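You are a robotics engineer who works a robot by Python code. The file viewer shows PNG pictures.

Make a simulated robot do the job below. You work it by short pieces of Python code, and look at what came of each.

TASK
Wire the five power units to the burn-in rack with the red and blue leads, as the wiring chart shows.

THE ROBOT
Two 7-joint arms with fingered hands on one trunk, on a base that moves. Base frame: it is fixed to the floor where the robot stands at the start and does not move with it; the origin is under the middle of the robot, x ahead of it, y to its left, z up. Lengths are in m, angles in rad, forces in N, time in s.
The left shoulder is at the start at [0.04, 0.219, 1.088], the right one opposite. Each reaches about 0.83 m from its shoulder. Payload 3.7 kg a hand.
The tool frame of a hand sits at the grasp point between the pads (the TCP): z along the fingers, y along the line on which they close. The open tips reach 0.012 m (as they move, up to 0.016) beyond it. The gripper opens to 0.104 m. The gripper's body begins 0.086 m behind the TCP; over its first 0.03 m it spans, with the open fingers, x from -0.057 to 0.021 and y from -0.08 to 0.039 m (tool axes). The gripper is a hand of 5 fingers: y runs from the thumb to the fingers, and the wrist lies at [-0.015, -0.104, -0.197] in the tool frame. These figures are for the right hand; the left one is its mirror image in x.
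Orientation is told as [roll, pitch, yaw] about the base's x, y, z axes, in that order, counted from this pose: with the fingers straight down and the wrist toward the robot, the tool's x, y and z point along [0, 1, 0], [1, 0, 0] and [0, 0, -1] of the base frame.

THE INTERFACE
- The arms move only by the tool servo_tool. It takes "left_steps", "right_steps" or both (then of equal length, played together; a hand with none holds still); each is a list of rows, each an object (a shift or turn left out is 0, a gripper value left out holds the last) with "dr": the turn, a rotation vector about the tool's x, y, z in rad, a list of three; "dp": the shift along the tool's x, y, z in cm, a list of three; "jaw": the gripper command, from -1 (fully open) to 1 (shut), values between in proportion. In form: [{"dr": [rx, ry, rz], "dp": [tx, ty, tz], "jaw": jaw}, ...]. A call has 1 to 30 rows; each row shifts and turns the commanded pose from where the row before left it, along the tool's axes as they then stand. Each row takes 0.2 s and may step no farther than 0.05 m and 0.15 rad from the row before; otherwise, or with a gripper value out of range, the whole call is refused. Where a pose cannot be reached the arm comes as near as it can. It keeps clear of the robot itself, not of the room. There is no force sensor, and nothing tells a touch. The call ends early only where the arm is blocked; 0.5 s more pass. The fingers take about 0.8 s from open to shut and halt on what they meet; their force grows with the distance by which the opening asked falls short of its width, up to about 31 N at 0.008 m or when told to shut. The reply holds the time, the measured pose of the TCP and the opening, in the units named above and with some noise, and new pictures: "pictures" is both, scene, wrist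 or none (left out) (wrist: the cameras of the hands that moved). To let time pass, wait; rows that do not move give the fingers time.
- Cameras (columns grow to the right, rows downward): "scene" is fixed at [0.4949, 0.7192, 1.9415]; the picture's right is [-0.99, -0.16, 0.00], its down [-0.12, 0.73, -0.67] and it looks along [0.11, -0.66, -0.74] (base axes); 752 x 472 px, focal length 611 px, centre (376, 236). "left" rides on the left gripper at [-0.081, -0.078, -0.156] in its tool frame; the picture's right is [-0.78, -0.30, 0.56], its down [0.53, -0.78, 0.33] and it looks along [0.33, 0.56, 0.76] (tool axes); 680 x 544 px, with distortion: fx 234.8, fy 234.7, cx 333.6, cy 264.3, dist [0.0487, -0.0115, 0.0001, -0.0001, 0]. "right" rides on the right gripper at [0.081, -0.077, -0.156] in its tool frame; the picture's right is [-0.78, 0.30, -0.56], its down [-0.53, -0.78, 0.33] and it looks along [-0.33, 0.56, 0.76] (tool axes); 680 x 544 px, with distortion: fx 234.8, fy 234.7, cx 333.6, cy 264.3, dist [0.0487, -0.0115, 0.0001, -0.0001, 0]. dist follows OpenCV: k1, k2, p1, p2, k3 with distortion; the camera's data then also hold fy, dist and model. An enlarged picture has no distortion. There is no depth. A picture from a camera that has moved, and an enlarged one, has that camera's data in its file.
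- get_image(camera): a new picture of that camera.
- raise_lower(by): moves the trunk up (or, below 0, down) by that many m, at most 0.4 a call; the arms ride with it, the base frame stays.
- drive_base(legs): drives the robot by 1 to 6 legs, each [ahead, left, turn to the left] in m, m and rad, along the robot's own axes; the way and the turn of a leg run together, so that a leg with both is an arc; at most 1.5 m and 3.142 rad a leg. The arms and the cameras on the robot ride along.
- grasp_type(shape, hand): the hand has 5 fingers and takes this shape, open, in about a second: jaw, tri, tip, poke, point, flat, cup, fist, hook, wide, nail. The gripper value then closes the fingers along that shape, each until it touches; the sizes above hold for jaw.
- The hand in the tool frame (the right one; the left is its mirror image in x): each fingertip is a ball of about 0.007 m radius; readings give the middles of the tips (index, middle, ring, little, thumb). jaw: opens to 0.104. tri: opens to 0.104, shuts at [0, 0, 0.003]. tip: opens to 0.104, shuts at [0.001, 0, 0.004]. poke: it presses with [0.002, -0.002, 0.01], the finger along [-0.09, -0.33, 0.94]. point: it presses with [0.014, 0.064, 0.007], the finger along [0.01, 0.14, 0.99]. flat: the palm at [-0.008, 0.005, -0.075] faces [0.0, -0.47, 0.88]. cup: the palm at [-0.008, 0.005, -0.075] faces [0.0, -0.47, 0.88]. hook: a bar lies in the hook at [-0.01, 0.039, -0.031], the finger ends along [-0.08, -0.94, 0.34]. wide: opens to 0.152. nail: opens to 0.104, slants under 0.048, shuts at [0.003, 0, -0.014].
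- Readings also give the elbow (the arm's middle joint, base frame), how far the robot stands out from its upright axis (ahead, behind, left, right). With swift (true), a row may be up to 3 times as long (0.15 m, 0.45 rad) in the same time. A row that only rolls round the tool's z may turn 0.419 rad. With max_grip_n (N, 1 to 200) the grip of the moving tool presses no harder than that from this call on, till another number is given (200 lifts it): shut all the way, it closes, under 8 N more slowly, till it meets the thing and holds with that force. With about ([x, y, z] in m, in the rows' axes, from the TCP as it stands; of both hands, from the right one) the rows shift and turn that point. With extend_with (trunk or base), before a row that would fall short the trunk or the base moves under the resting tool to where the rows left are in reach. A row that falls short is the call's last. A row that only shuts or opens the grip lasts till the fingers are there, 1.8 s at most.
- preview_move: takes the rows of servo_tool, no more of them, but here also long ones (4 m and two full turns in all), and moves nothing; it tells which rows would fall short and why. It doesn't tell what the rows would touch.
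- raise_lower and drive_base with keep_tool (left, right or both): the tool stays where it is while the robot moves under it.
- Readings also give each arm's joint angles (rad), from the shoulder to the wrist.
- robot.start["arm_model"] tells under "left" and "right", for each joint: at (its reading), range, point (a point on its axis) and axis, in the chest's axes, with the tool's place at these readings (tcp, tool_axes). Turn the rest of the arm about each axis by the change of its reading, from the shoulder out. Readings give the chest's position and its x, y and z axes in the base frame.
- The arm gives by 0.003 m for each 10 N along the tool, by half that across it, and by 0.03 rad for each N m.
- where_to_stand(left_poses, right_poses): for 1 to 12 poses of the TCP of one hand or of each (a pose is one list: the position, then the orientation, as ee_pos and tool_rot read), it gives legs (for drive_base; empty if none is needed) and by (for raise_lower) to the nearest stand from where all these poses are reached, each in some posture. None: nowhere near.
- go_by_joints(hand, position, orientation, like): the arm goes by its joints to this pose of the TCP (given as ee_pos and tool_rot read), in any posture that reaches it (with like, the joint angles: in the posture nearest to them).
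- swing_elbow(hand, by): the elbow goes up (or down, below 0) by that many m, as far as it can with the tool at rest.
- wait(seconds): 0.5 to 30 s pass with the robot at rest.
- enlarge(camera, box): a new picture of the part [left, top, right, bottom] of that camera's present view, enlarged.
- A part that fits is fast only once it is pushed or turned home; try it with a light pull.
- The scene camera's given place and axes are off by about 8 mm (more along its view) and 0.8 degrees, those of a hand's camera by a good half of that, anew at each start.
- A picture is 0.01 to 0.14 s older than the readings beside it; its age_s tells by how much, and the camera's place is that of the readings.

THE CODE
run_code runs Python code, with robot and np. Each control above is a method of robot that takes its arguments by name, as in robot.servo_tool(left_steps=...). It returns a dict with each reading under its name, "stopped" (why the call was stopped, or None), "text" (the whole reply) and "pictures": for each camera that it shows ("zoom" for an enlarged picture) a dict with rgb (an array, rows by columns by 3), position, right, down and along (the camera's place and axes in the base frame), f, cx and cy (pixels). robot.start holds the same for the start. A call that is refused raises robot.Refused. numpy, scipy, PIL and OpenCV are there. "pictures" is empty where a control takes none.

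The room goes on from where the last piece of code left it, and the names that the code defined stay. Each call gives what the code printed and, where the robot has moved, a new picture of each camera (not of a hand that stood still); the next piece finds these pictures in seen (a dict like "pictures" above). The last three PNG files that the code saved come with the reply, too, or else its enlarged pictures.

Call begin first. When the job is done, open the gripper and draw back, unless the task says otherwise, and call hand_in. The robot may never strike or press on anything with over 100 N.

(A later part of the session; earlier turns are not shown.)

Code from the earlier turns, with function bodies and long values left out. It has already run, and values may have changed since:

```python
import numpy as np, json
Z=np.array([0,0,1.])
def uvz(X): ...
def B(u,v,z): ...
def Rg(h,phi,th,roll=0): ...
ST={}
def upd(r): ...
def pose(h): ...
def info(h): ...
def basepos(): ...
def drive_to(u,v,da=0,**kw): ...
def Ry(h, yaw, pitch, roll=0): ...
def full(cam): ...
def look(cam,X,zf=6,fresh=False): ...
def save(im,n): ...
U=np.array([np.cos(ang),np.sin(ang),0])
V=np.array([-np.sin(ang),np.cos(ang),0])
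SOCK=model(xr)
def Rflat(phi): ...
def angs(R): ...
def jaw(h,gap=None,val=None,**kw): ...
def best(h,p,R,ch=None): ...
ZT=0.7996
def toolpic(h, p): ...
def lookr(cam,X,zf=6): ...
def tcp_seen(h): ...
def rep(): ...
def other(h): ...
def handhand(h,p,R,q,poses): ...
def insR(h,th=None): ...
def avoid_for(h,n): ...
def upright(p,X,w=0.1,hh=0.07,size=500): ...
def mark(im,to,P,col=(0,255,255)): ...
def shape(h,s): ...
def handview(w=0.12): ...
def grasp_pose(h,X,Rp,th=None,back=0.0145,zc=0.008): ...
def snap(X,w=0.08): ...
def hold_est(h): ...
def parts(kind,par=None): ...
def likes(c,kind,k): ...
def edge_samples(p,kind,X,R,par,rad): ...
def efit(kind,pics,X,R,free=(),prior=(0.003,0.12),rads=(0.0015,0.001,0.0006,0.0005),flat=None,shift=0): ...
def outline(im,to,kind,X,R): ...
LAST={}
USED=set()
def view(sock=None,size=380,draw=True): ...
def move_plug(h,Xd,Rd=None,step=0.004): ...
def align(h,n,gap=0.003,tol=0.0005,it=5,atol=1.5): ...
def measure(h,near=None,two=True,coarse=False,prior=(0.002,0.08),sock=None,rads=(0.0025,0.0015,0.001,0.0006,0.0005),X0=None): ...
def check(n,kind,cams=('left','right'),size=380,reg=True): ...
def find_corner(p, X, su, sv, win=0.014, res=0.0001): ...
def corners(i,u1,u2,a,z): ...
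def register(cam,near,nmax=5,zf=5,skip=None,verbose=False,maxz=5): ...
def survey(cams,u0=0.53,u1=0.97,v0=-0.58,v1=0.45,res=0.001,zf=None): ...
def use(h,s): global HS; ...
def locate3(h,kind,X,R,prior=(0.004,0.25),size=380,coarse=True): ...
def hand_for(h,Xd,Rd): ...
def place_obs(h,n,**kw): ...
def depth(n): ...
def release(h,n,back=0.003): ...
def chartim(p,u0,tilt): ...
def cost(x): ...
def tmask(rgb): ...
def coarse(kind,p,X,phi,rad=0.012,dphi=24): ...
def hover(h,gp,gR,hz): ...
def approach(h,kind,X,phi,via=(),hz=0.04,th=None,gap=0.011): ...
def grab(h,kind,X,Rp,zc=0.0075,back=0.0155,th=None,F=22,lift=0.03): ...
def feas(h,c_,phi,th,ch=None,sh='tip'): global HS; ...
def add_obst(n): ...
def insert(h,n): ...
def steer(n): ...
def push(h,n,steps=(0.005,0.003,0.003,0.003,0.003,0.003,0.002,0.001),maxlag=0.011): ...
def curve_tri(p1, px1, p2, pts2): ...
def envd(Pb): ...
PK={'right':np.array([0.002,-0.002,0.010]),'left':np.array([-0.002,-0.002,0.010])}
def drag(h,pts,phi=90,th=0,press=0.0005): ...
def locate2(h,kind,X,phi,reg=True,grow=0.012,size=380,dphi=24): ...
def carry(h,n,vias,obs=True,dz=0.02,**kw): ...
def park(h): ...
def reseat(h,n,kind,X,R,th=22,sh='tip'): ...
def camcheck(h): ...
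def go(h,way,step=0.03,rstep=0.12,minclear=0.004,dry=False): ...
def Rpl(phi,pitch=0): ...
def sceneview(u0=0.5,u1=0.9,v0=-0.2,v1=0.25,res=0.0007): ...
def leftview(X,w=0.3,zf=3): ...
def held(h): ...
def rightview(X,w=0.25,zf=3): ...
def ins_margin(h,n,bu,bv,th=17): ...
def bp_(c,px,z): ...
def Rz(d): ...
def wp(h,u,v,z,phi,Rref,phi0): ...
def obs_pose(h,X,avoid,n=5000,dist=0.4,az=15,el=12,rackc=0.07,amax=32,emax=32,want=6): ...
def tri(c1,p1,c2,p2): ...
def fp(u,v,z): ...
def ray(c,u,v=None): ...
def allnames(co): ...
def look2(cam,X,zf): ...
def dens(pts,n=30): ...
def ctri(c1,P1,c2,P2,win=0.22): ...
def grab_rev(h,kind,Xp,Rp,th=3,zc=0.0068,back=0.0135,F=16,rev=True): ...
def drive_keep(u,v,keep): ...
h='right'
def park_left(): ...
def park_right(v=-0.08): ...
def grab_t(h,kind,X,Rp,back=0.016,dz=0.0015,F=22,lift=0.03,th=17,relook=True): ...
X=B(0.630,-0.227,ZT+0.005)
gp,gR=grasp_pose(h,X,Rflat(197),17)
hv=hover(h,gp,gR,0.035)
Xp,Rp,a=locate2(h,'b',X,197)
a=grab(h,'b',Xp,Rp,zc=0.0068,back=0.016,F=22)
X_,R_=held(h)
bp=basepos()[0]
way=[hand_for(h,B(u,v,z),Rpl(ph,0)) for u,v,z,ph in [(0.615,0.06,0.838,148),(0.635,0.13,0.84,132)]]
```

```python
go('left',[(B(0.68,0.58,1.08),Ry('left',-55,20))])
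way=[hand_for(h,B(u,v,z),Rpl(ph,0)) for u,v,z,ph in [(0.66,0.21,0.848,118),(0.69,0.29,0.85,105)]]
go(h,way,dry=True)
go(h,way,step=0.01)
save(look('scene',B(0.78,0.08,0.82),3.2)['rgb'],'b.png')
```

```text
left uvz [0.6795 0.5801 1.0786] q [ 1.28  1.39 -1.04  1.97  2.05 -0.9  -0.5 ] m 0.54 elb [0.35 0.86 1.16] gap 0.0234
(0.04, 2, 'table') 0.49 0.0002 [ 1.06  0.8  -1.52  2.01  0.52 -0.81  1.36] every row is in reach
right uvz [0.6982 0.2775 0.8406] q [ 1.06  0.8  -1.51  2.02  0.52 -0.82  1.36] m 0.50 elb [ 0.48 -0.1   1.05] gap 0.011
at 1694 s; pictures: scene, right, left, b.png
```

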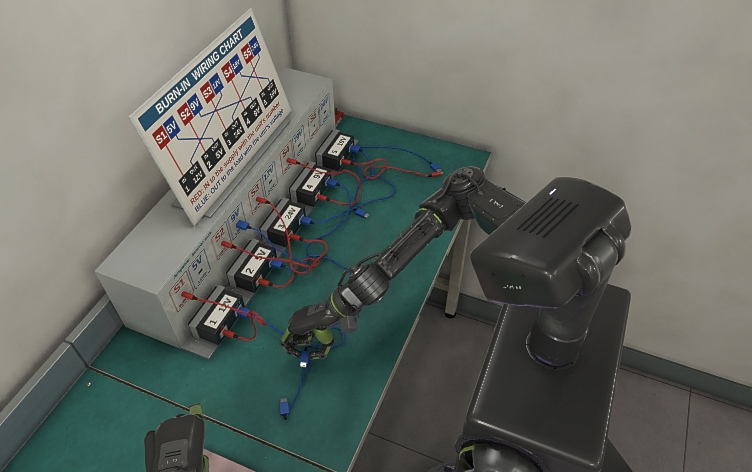

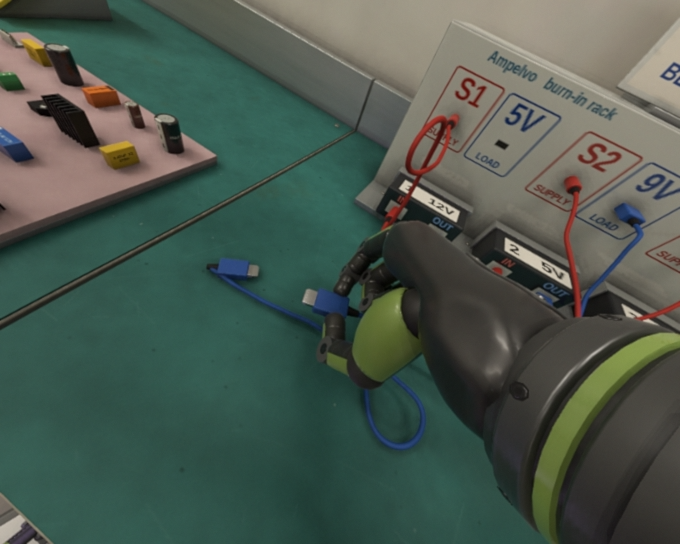

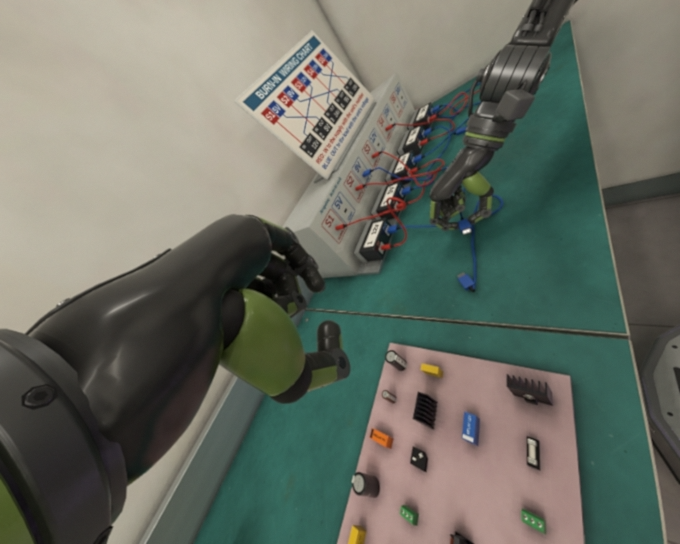

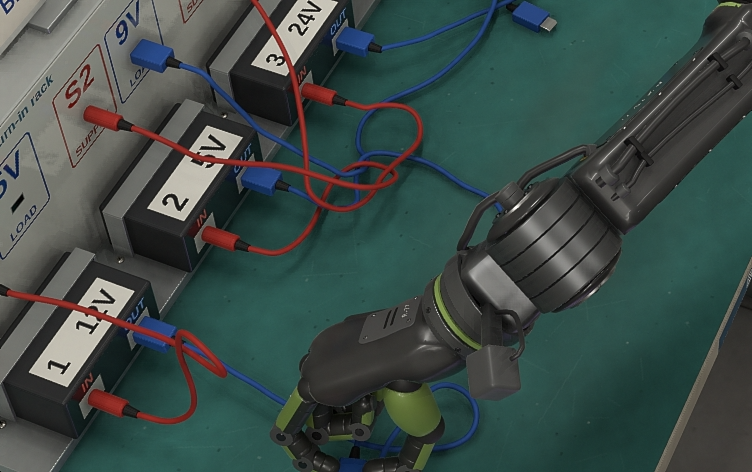

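```python
way=[hand_for(h,B(u,v,z),Rpl(ph,0)) for u,v,z,ph in [(0.71,0.25,0.88,85),(0.77,0.205,0.91,52),(0.83,0.195,0.93,30)]]
go(h,way,dry=True)
go(h,way,step=0.012)
drive_keep(0.268,0.355,'right'); info('right')
save(look('scene',B(0.80,0.10,0.84),3.2)['rgb'],'b.png')
```

```text
(0.056, 2, 'table') 0.16 0.0001 [ 1.15  0.45 -1.26  1.68  0.38 -1.85  2.12] every row is in reach
right uvz [0.817  0.185  0.9191] q [ 1.15  0.45 -1.26  1.68  0.39 -1.86  2.12] m 0.15 elb [ 0.55 -0.01  1.05] gap 0.011
base (array([0.2689, 0.3593]), np.float64(0.013385792929299506)) None
right uvz [0.8206 0.1835 0.9191] q [ 1.11  0.56 -1.25  1.85  0.39 -1.9   2.14] m 0.11 elb [ 0.56 -0.02  1.05] gap 0.011
at 1699 s; pictures: scene, right, left, b.png
```

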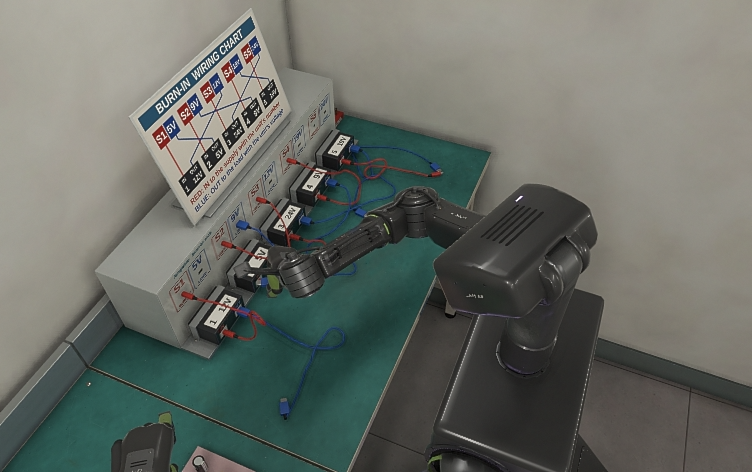

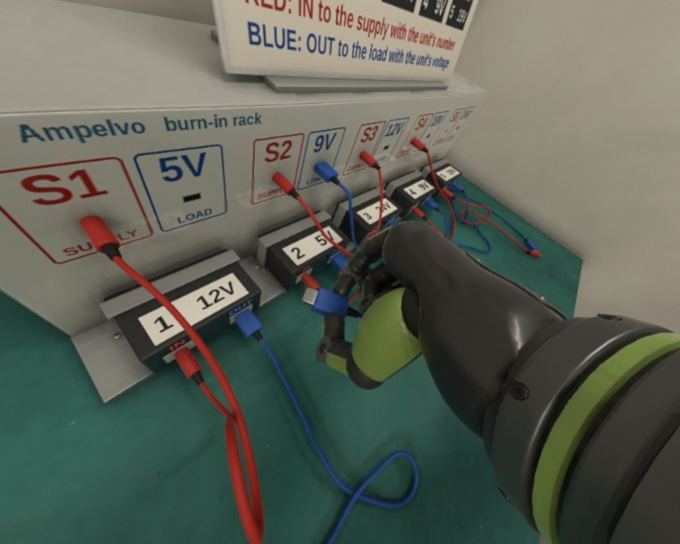

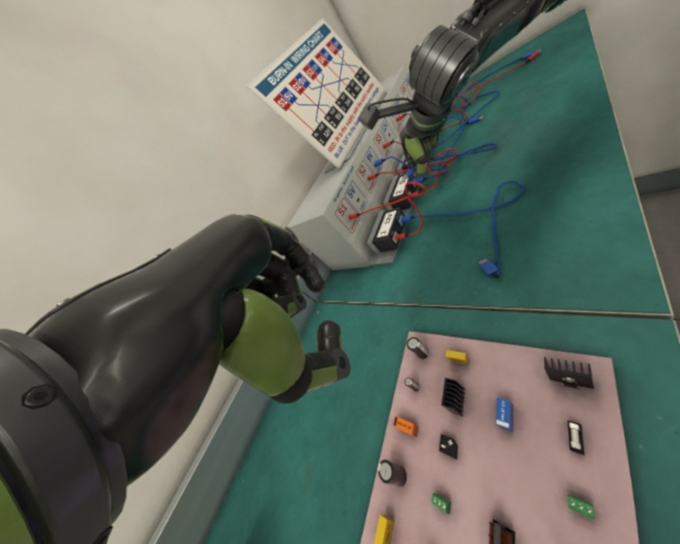

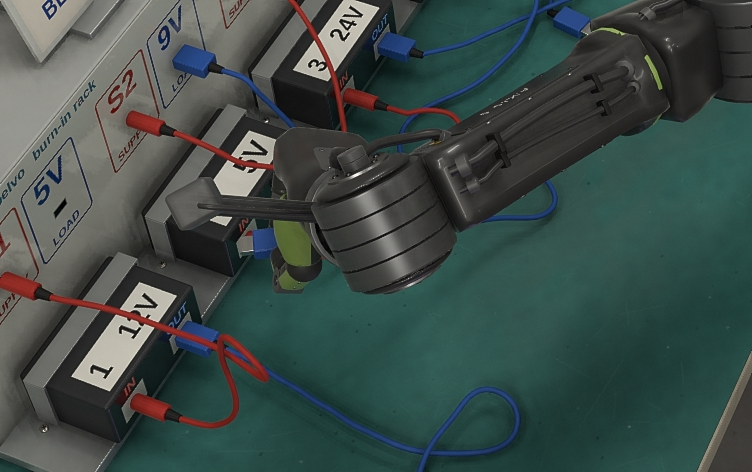

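```python
way=[hand_for(h,B(0.88,0.207,0.936),Rflat(16))]
go(h,way,dry=True); go(h,way,step=0.01)
place_obs(h,'L1',el=18,az=14)
way=[hand_for(h,SOCK['L1']-0.055*U+0.004*Z-0.003*V,Rflat(6)),hand_for(h,SOCK['L1']-0.035*U,Rflat(0))]
go(h,way,dry=True); go(h,way,step=0.01)
measure(h,SOCK['L1'],sock='L1',coarse=True); save(np.hstack([view('L1'),view('L1',draw=False)]),'a.png')
save(look('scene',B(0.82,0.10,0.86),3.5)['rgb'],'b.png')
```

```text
(0.083, 4, 'unit') 0.04 0.0001 [ 1.17  0.35 -1.23  1.5   0.37 -1.97  2.23] every row is in reach
right uvz [0.8648 0.2013 0.9251] q [ 1.17  0.34 -1.21  1.5   0.36 -1.98  2.22] m 0.03 elb [0.59 0.05 1.05] gap 0.011
1374 12 {'env': 484, 'hand': 159, 'ik': 19, 'margin': 6}
observer [0.8561 0.6213 1.0687] az 15 1.06
left uvz [0.9084 0.495  0.9494] q [ 1.08  0.55 -1.04  0.78  2.48 -0.96 -0.24] m 0.38 elb [0.56 0.73 1.04] gap 0.0234
(0.046, 4, 'rack') 0.03 0.0002 [ 1.27  0.07 -1.23  0.93  0.36 -1.92  2.32] every row is in reach
right uvz [0.9131 0.2142 0.9202] q [ 1.25  0.07 -1.18  0.95  0.3  -1.94  2.3 ] m 0.07 elb [0.61 0.14 1.07] gap 0.0111
tip-sock [-25.8  -3.3   0.9] [-2.4  3.1 -2.7] [[66, 44, 44], [48, 15, 7]] tool [18.3 -0.9 -5.4] gap 0.0111
at 1706 s; pictures: scene, right, left, a.png, b.png
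```

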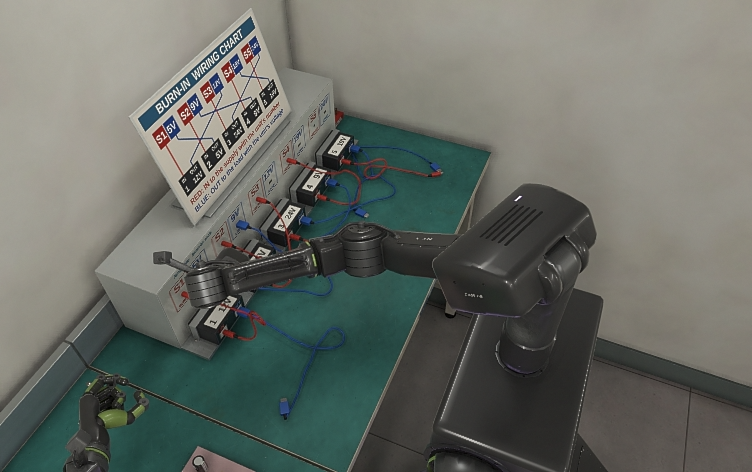

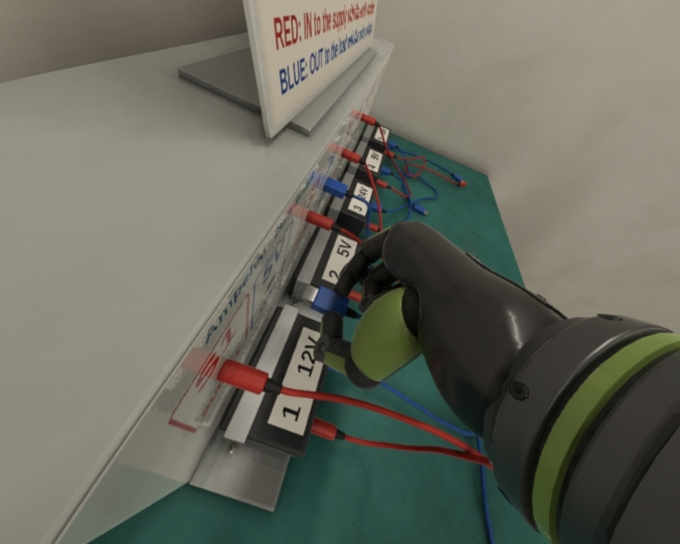

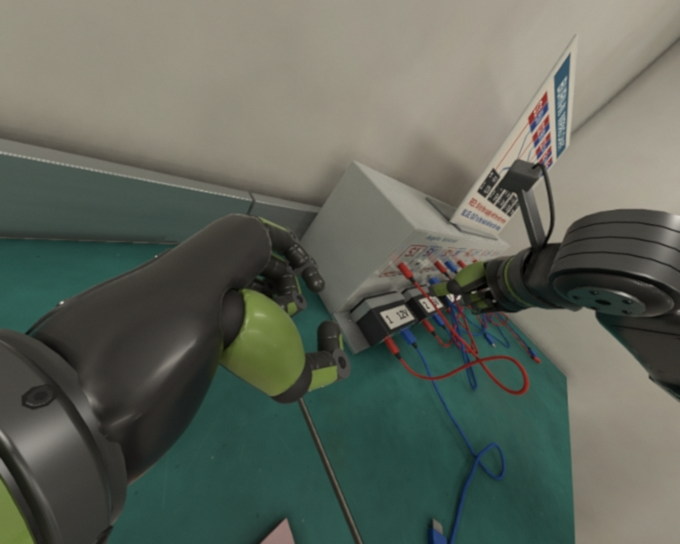

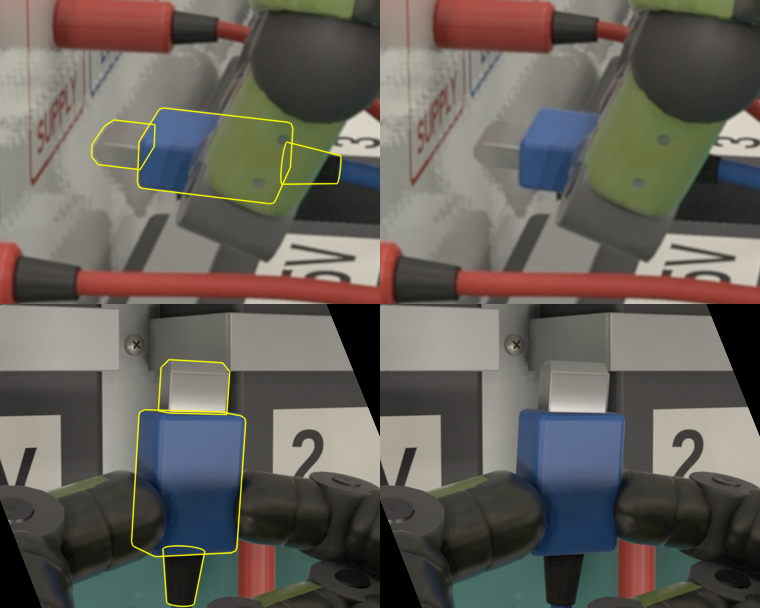

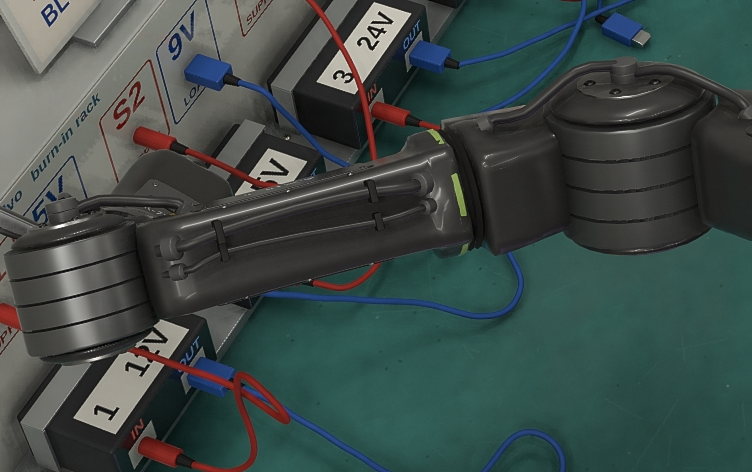

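```python
upd(robot.swing_elbow(hand='right',by=0.04)); info(h)
measure(h,SOCK['L1'],sock='L1')
go(h,[hand_for(h,SOCK['L1']-0.02*U,Rflat(0)),hand_for(h,SOCK['L1']+0.008*U,Rflat(0))],dry=True)
```

```text
right uvz [0.9133 0.2148 0.9203] q [ 1.4   0.1  -1.52  0.95  0.67 -1.86  2.45] m 0.15 elb [0.62 0.13 1.11] gap 0.0111
tip-sock [-25.9  -1.1   0.3] [ 0.9  2.6 -3.4] [[63, 51, 44], [47, 13, 13]] tool [17.7 -2.  -5.3] gap 0.0111
(0.002, 4, 'rack') 0.22 0.0002 [ 1.44 -0.12 -1.49  0.39  0.7  -1.63  2.21] every row is in reach
at 1707 s; pictures: scene, 4546_zoom.png, 4547_zoom.png, 4548_zoom.png
```

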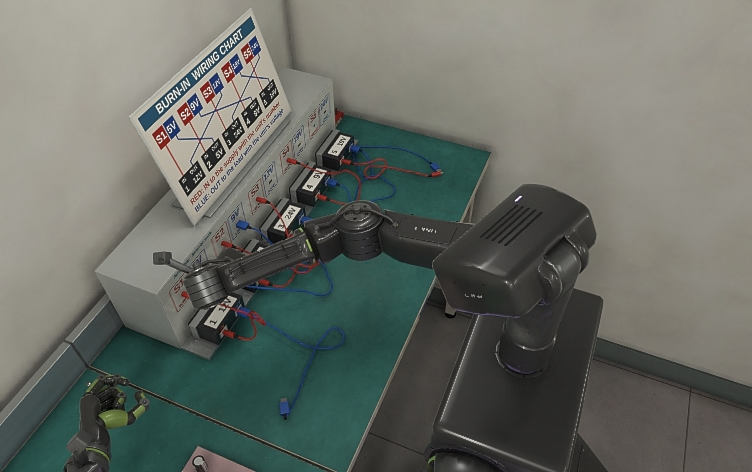

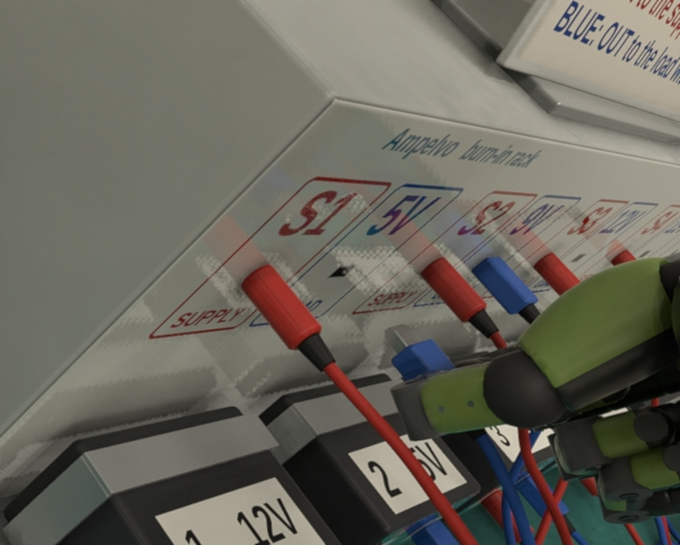

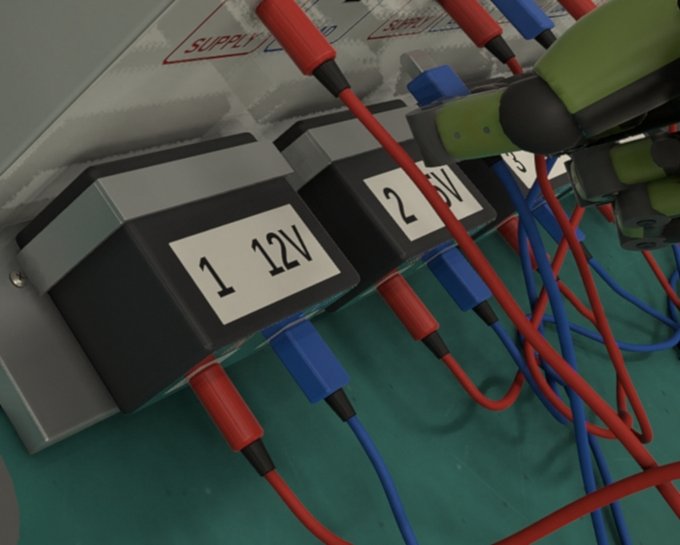

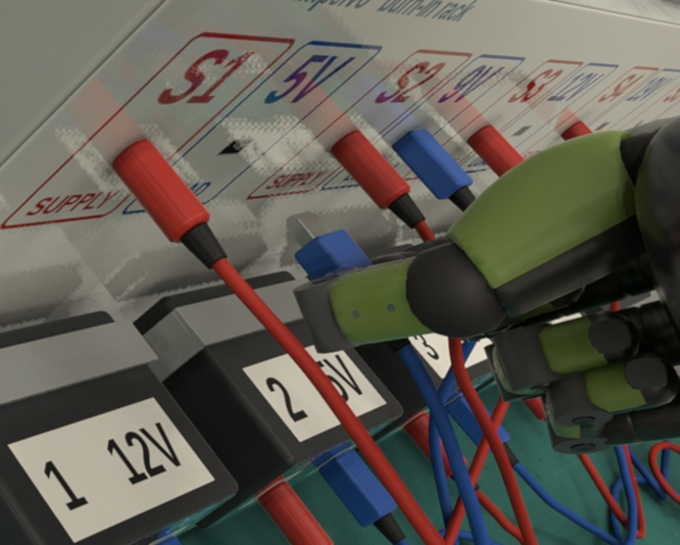

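```python
ok=insert(h,'L1')
```

```text
tip-sock [-9.7 -0.1 -0.5] [0.2 0.2 0.7] [[75, 51, 44], [31, 12, 37]] tool [17.8 -2.  -5.4] gap 0.0111
tip-sock [-3.1  0.1 -0. ] [0.  0.1 0.5] [[78, 39, 40], [35, 19, 30]] tool [17.8 -2.  -5.3] gap 0.0111
tip-sock [ 1.7  0.1 -0.5] [ 2.1 -1.1  0.8] [[70, 2, 34], [31, 19, 30]] tool [17.1 -2.4 -4.7] gap 0.0111
tip-sock [ 2.7 -0.1 -0.5] [-0.2 -0.5  3.1] [[53, 0, 34], [31, 10, 34]] tool [15.8 -1.4 -5.3] gap 0.01
tip-sock [ 4.2 -0.1 -0.4] [ 1.4 -1.2  2.6] [[47, 0, 32], [39, 11, 37]] tool [15.4 -1.9 -5.3] gap 0.0101
tip-sock [ 5.  -0.2 -0.4] [ 1.  -0.2  3.2] [[42, 0, 31], [34, 16, 41]] tool [14.9 -1.5 -5.6] gap 0.0104
tip-sock [ 9.2 -0.3 -0.5] [-0.  -1.   3.8] [[27, 0, 29], [28, 3, 41]] tool [14.6 -1.2 -5.6] gap 0.0105
tip-sock [ 9.3 -0.2 -0.4] [-0.4 -0.5  3.9] [[28, 0, 27], [30, 11, 40]] tool [14.5 -1.1 -5.8] gap 0.0104
home; lag 4.7
inserted True
check L1 front-face [ 0.   0.2 -0.5] [-0.1 -0.2  3.3] [[120, 10, 41], [129, 8, 48]]
at 1720 s; pictures: scene, right, a.png, b.png
```

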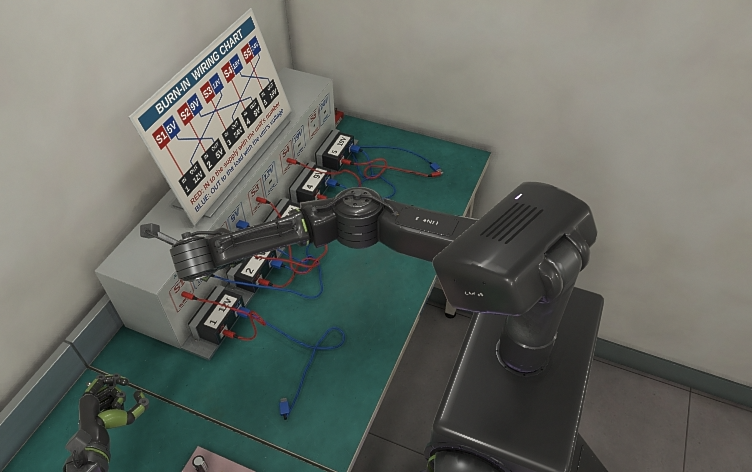

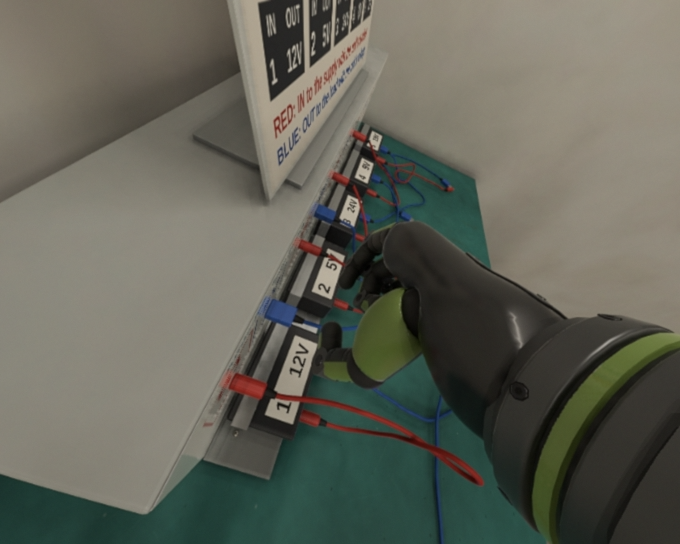

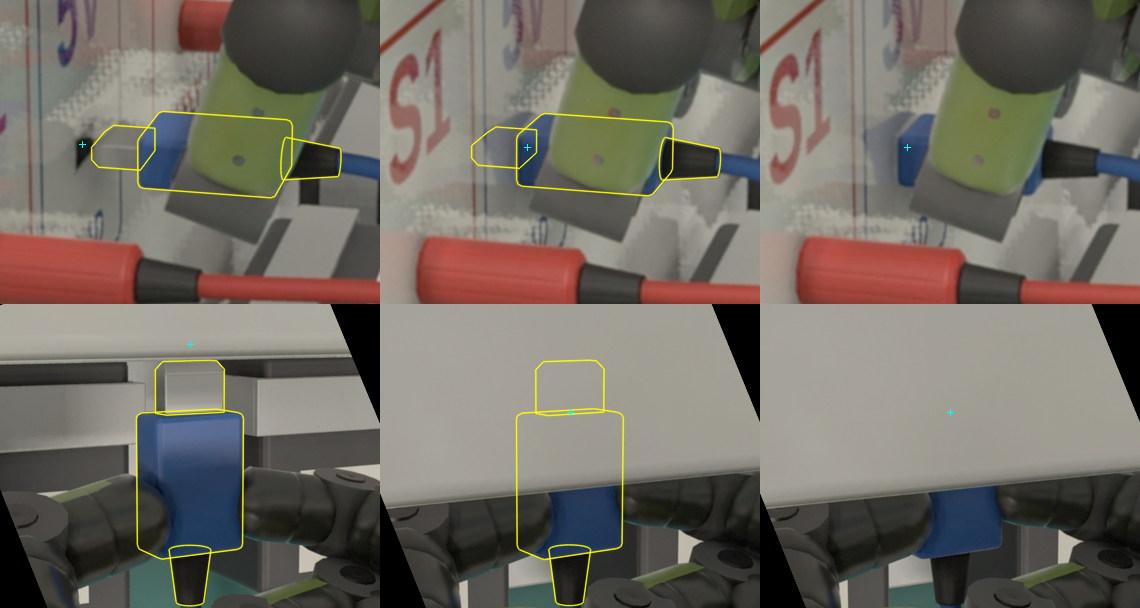

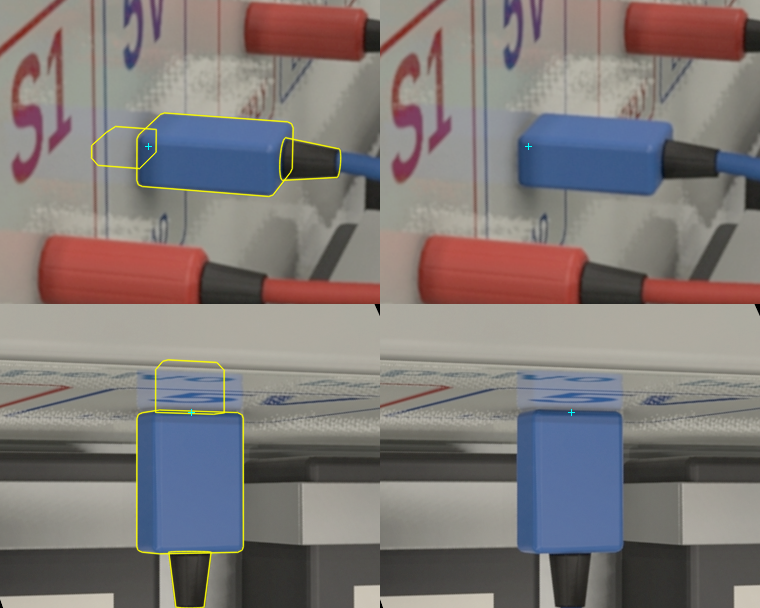

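```python
p,R=pose('right')
go('right',[(p-0.04*U+0.04*Z-0.02*V,Rg(h,16,14)),(B(0.78,0.12,1.03),Ry('right',55,8)),(B(0.68,0.10,1.0),Ry('right',45,8))])
p,R=pose('left'); go('left',[(p-0.07*U+0.08*Z,R),(B(0.70,0.50,1.05),Ry('left',-55,20))])
m=survey(['right'],0.53,0.93,0.0,0.50,0.0005,zf=1.9); save(m,'a.png')
X=B(0.705,0.37,0.806)
full('left'); full('right')
save(np.hstack([look('left',X,6)['rgb'],look('right',X,6)['rgb']]),'b.png')
```

```text
right uvz [0.6789 0.1019 0.9989] q [ 1.4   1.48 -1.35  2.19  1.66 -0.83 -0.1 ] m 0.32 elb [ 0.36 -0.18  1.17] gap 0.0289
left uvz [0.6967 0.502  1.0512] q [ 1.3   1.22 -1.14  2.19  1.6  -0.77 -0.01] m 0.32 elb [0.43 0.87 1.14] gap 0.0234
at 1730 s; pictures: scene, right, left, a.png, b.png
```

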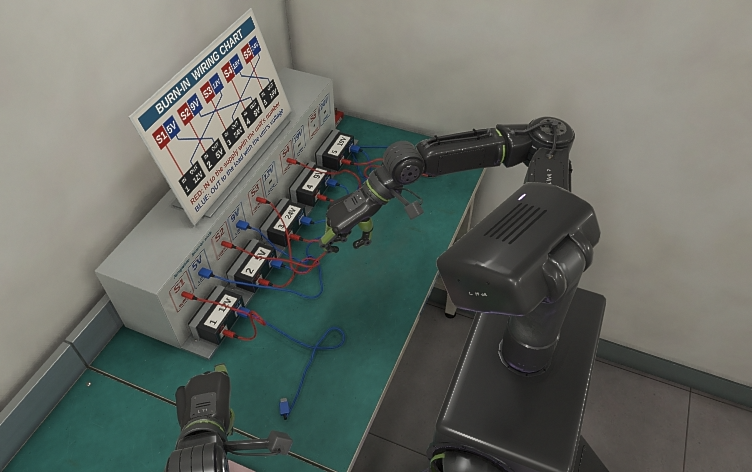

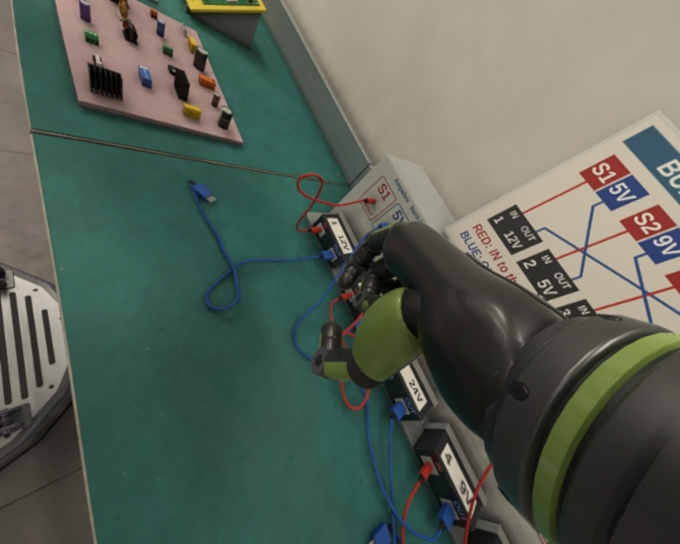

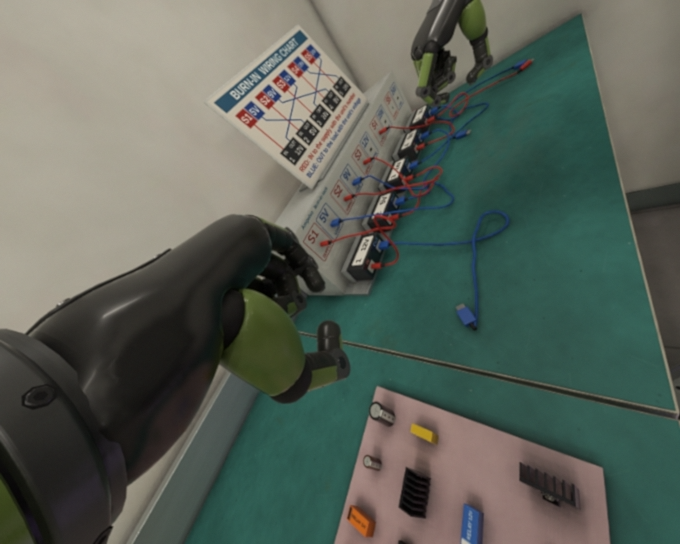

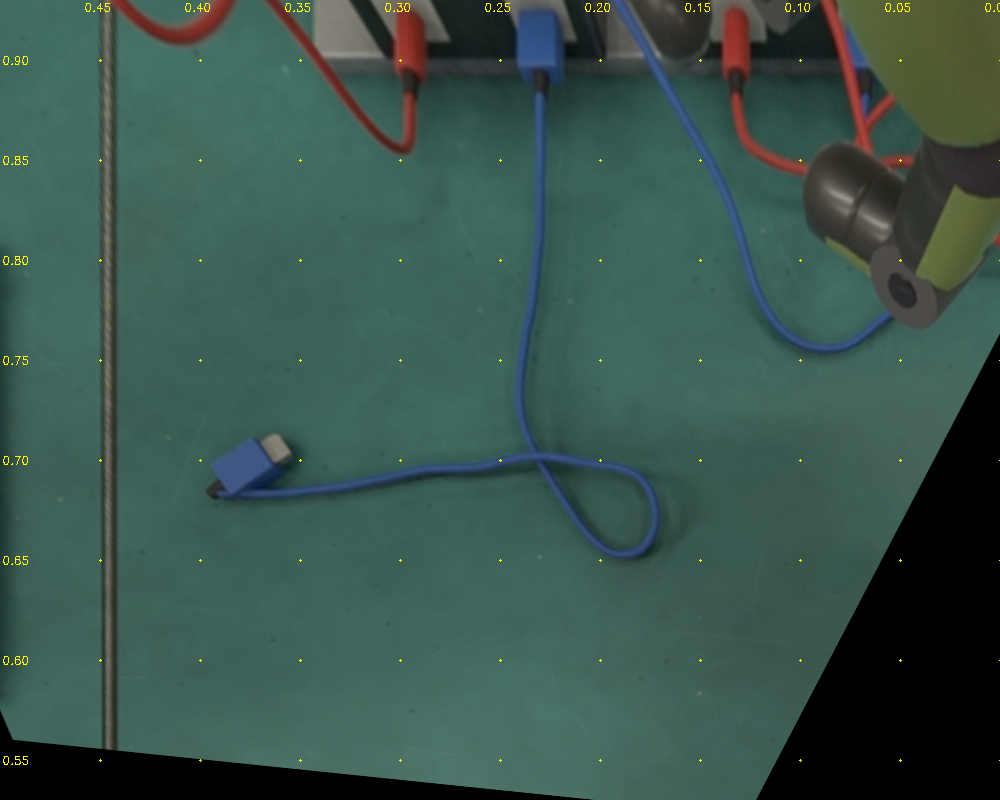

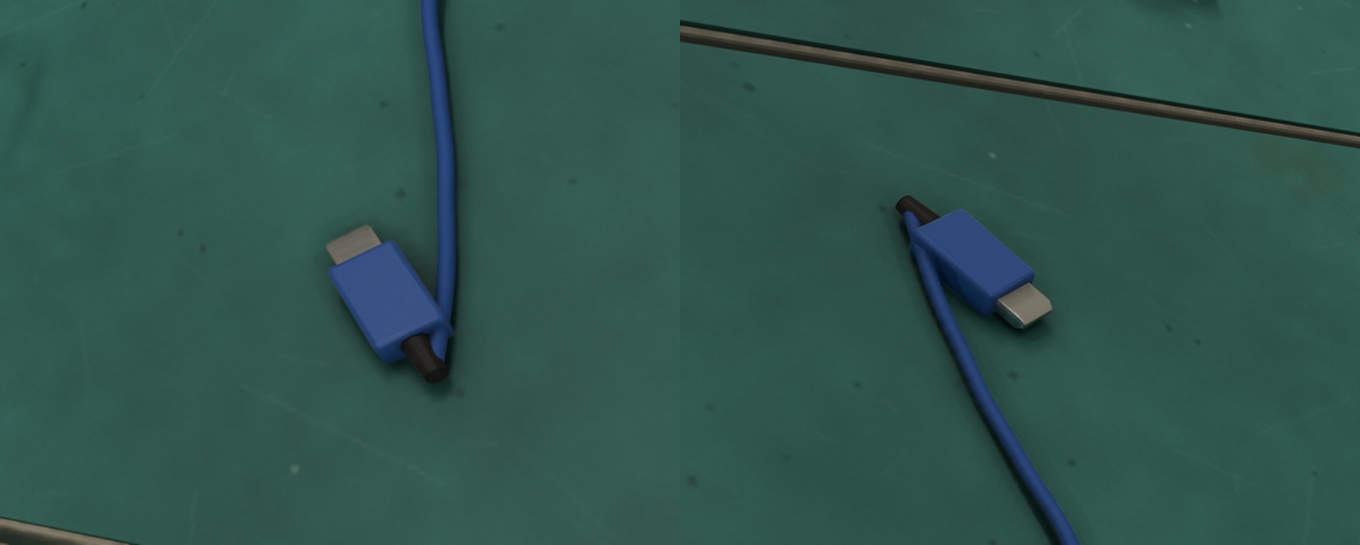

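```python
go('left',[(B(0.70,0.62,1.10),Ry('left',-55,20))])
drive_to(0.21,0.37)
for c_,ph in [((0.67,0.36),20),((0.67,0.36),45),((0.66,0.32),70),((0.66,0.30),90)]: print(c_,ph,feas(h,c_,ph,17,sh='nail'))
shape(h,'poke')
R=Rg(h,90,0); P=[B(u,v,ZT)-R@PK[h] for u,v in [(0.703,0.338),(0.66,0.33),(0.62,0.31),(0.605,0.27)]]
go(h,[(P[0]+0.06*Z,R)]+[(p,R) for p in P],dry=True)
```

```text
left uvz [0.7024 0.6179 1.0998] q [ 1.29  1.42 -0.98  1.96  2.09 -0.97 -0.5 ] m 0.55 elb [0.37 0.89 1.16] gap 0.0234
base (array([0.2105, 0.3685]), np.float64(0.010385792929299503))
(0.67, 0.36) 20 (0.1, 0.197, 'unit', array([ 1.1,  0.1, -1.7,  1.5,  0.7, -1.9,  2.8]))
(0.67, 0.36) 45 (0.34, 0.179, 'unit', array([ 1.2,  0.2, -1.8,  1.7,  0.5, -1.7,  2.5]))
(0.66, 0.32) 70 (0.56, 0.176, 'unit', array([ 1.2,  0.5, -1.9,  2. ,  0.4, -1.3,  2.2]))
(0.66, 0.3) 90 (0.54, 0.171, 'unit', array([ 1.2,  0.7, -1.8,  2. ,  0.4, -1. ,  1.8]))
(0.02, 4, 'table') 0.27 0.0002 [ 1.06  0.7  -1.64  2.19  0.37 -1.48  1.6 ] every row is in reach
at 1735 s; pictures: scene, right, left
```

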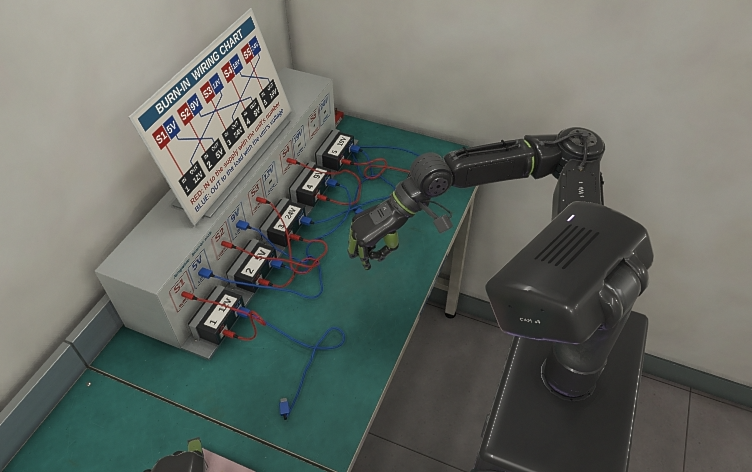

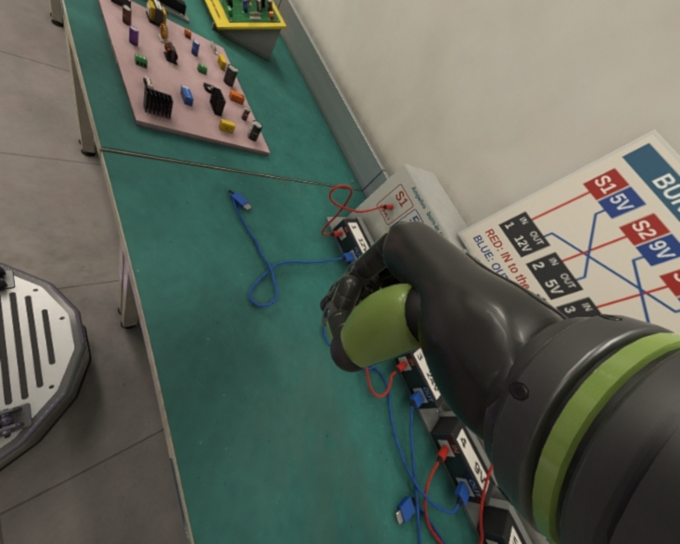

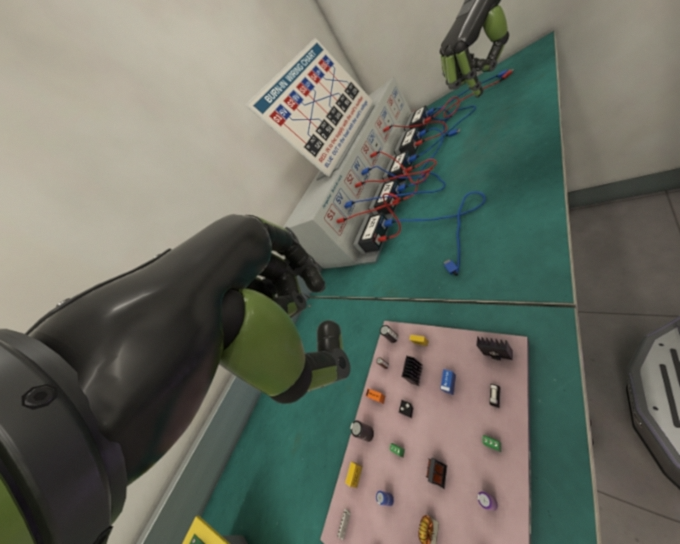

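```python
drag(h,[(0.712,0.315),(0.66,0.305),(0.625,0.28),(0.605,0.24)],phi=90)
go(h,[(B(0.62,0.15,0.97),Ry('right',45,8))])
m=survey(['right'],0.53,0.93,0.0,0.50,0.0005,zf=1.9); save(m,'a.png')
```

```text
right uvz [0.7144 0.313  0.8232] q [ 1.15  0.49 -1.53  1.79  0.53 -1.36  1.42] m 0.65 elb [0.52 0.02 1.05] gap 0.0002
[0.0031 0.0002 0.0029]
[-0.0001 -0.0028  0.0023]
right uvz [0.6213 0.1487 0.9709] q [ 1.35  1.4  -1.39  2.23  1.46 -0.78  0.08] m 0.28 elb [ 0.33 -0.16  1.16] gap 0.0002
at 1748 s; pictures: scene, right, a.png
```

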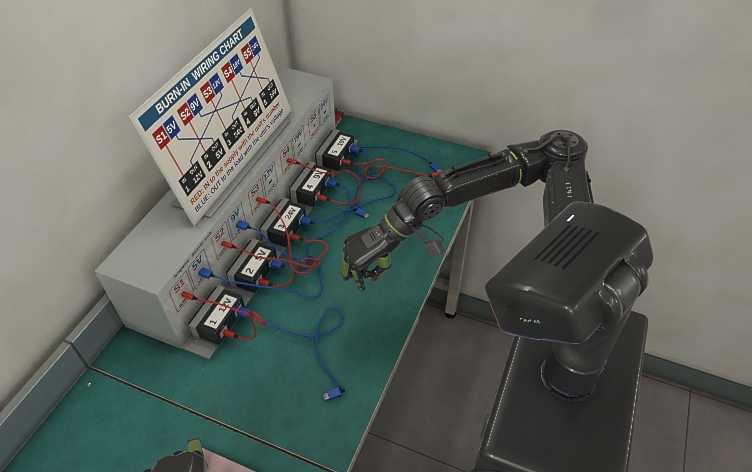

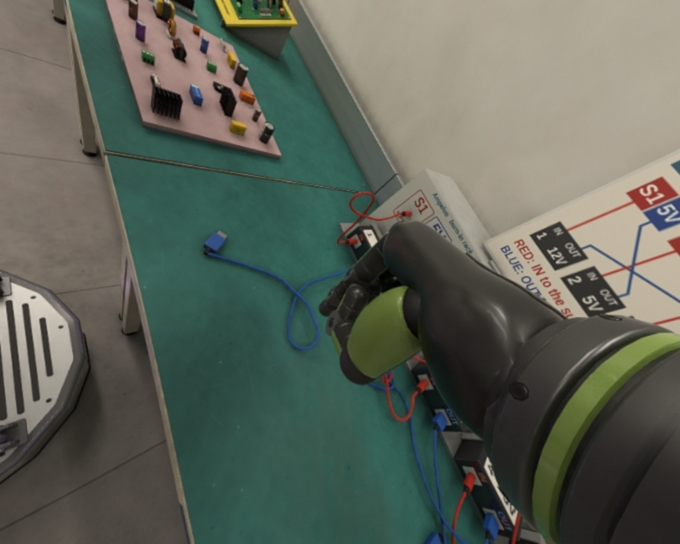

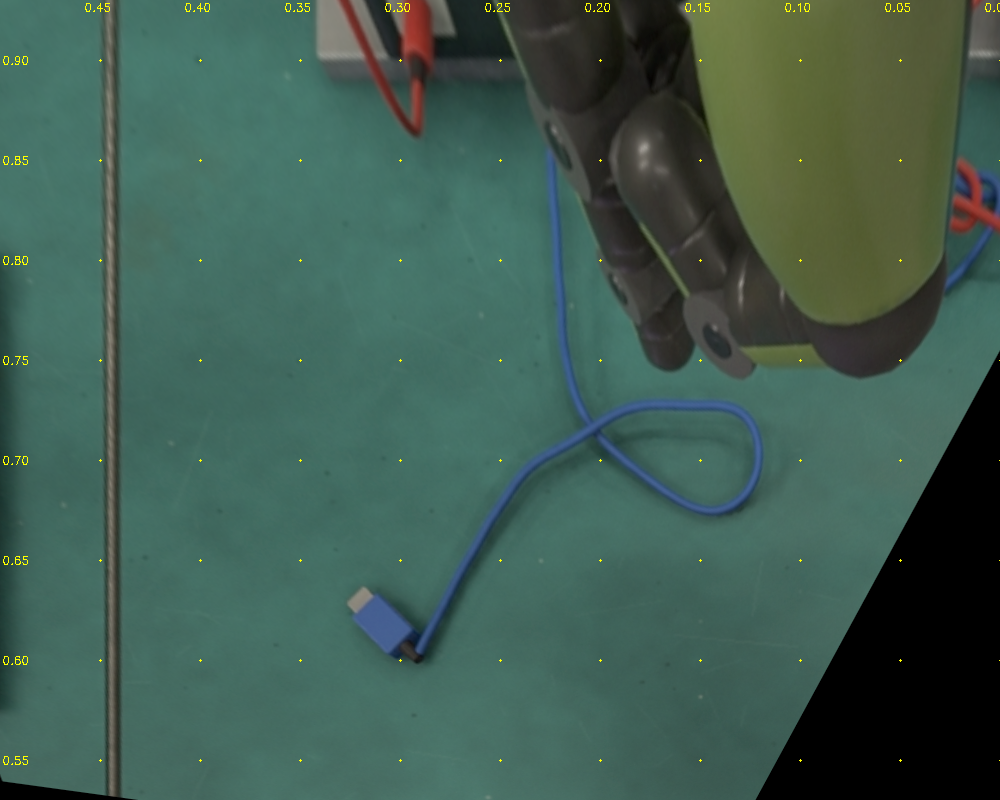

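```python
use(h,'nail'); jaw(h,0.029)
print(feas(h,(0.615,0.305),48,17,sh='nail'))
X=B(0.626,0.316,ZT+0.005); gp,gR=grasp_pose(h,X,Rflat(48),17); hv=hover(h,gp,gR,0.035)
way=[(hv+0.08*Z-0.03*V,Rg(h,62,14)),(hv+0.03*Z,gR),(hv,gR)]
go(h,way,dry=True)
```

```text
(0.35, 0.231, 'unit', array([ 0. ,  0. , -0.6,  2. , -0.5, -1.7,  1.3]))
(0.038, 4, 'table') 0.03 0.0002 [ 1.02  0.4  -1.61  2.1   0.36 -1.91  2.41] every row is in reach
at 1751 s; pictures: scene, right
```

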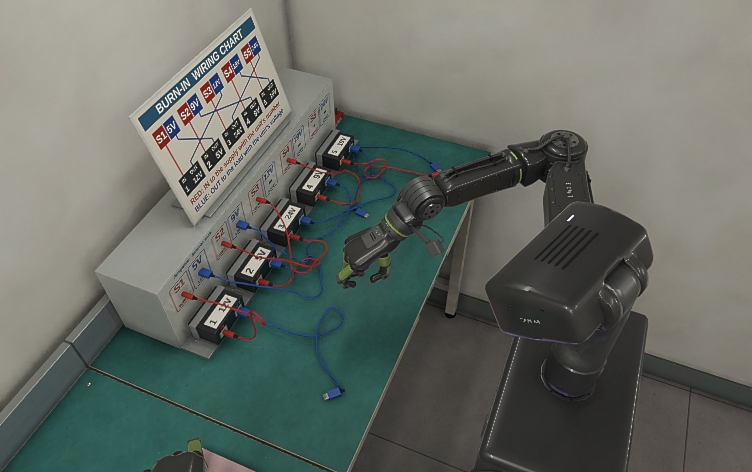

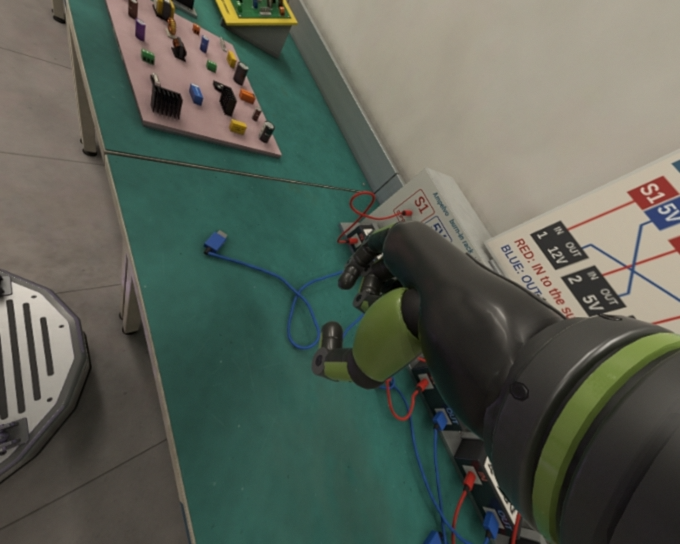

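```python
drive_to(0.12,0.37)
go(h,way,dry=True); go(h,way)
go('left',[(B(0.66,0.58,1.02),Ry('left',-55,20))])
Xp,Rp,a=locate2(h,'b',X,48)
register('left',Xp,nmax=3,skip=USED)
pics=[lookr(h,Xp-0.012*Rp[:,0]),lookr('left',Xp-0.012*Rp[:,0])]
X2,R2,ql=efit('b',pics,Xp,Rp,prior=(0.003,0.1),rads=(0.0025,0.0015,0.001,0.0006,0.0005)); print(uvz(X2),angs(R2),ql)
LAST.update(kind='b',X=X2,R=R2,pics=pics); save(np.hstack([view(),view(draw=False)]),'a.png')
```

```text
base (array([0.116, 0.368]), np.float64(0.009385792929299502))
(0.038, 4, 'table') 0.23 0.0002 [ 1.04  0.39 -1.48  1.82  0.38 -1.71  2.19] every row is in reach
right uvz [0.6104 0.3247 0.8273] q [ 1.04  0.38 -1.47  1.83  0.37 -1.72  2.19] m 0.28 elb [0.42 0.05 1.01] gap 0.0289
left uvz [0.6597 0.5783 1.0221] q [ 1.24  1.06 -1.1   1.68  1.87 -0.86 -0.53] m 0.84 elb [0.32 0.86 1.12] gap 0.0234
located [0.6247 0.3178 0.8046] 43.9 [[128, 38, 43]] 0.89 dz 0.1 [43.9 -0.   0.7]
[0.6243 0.319  0.8072] [44.1  0.4  5.9] [[123, 16, 42], [93, 26, 0]]
at 1759 s; pictures: scene, right, left, a.png
```

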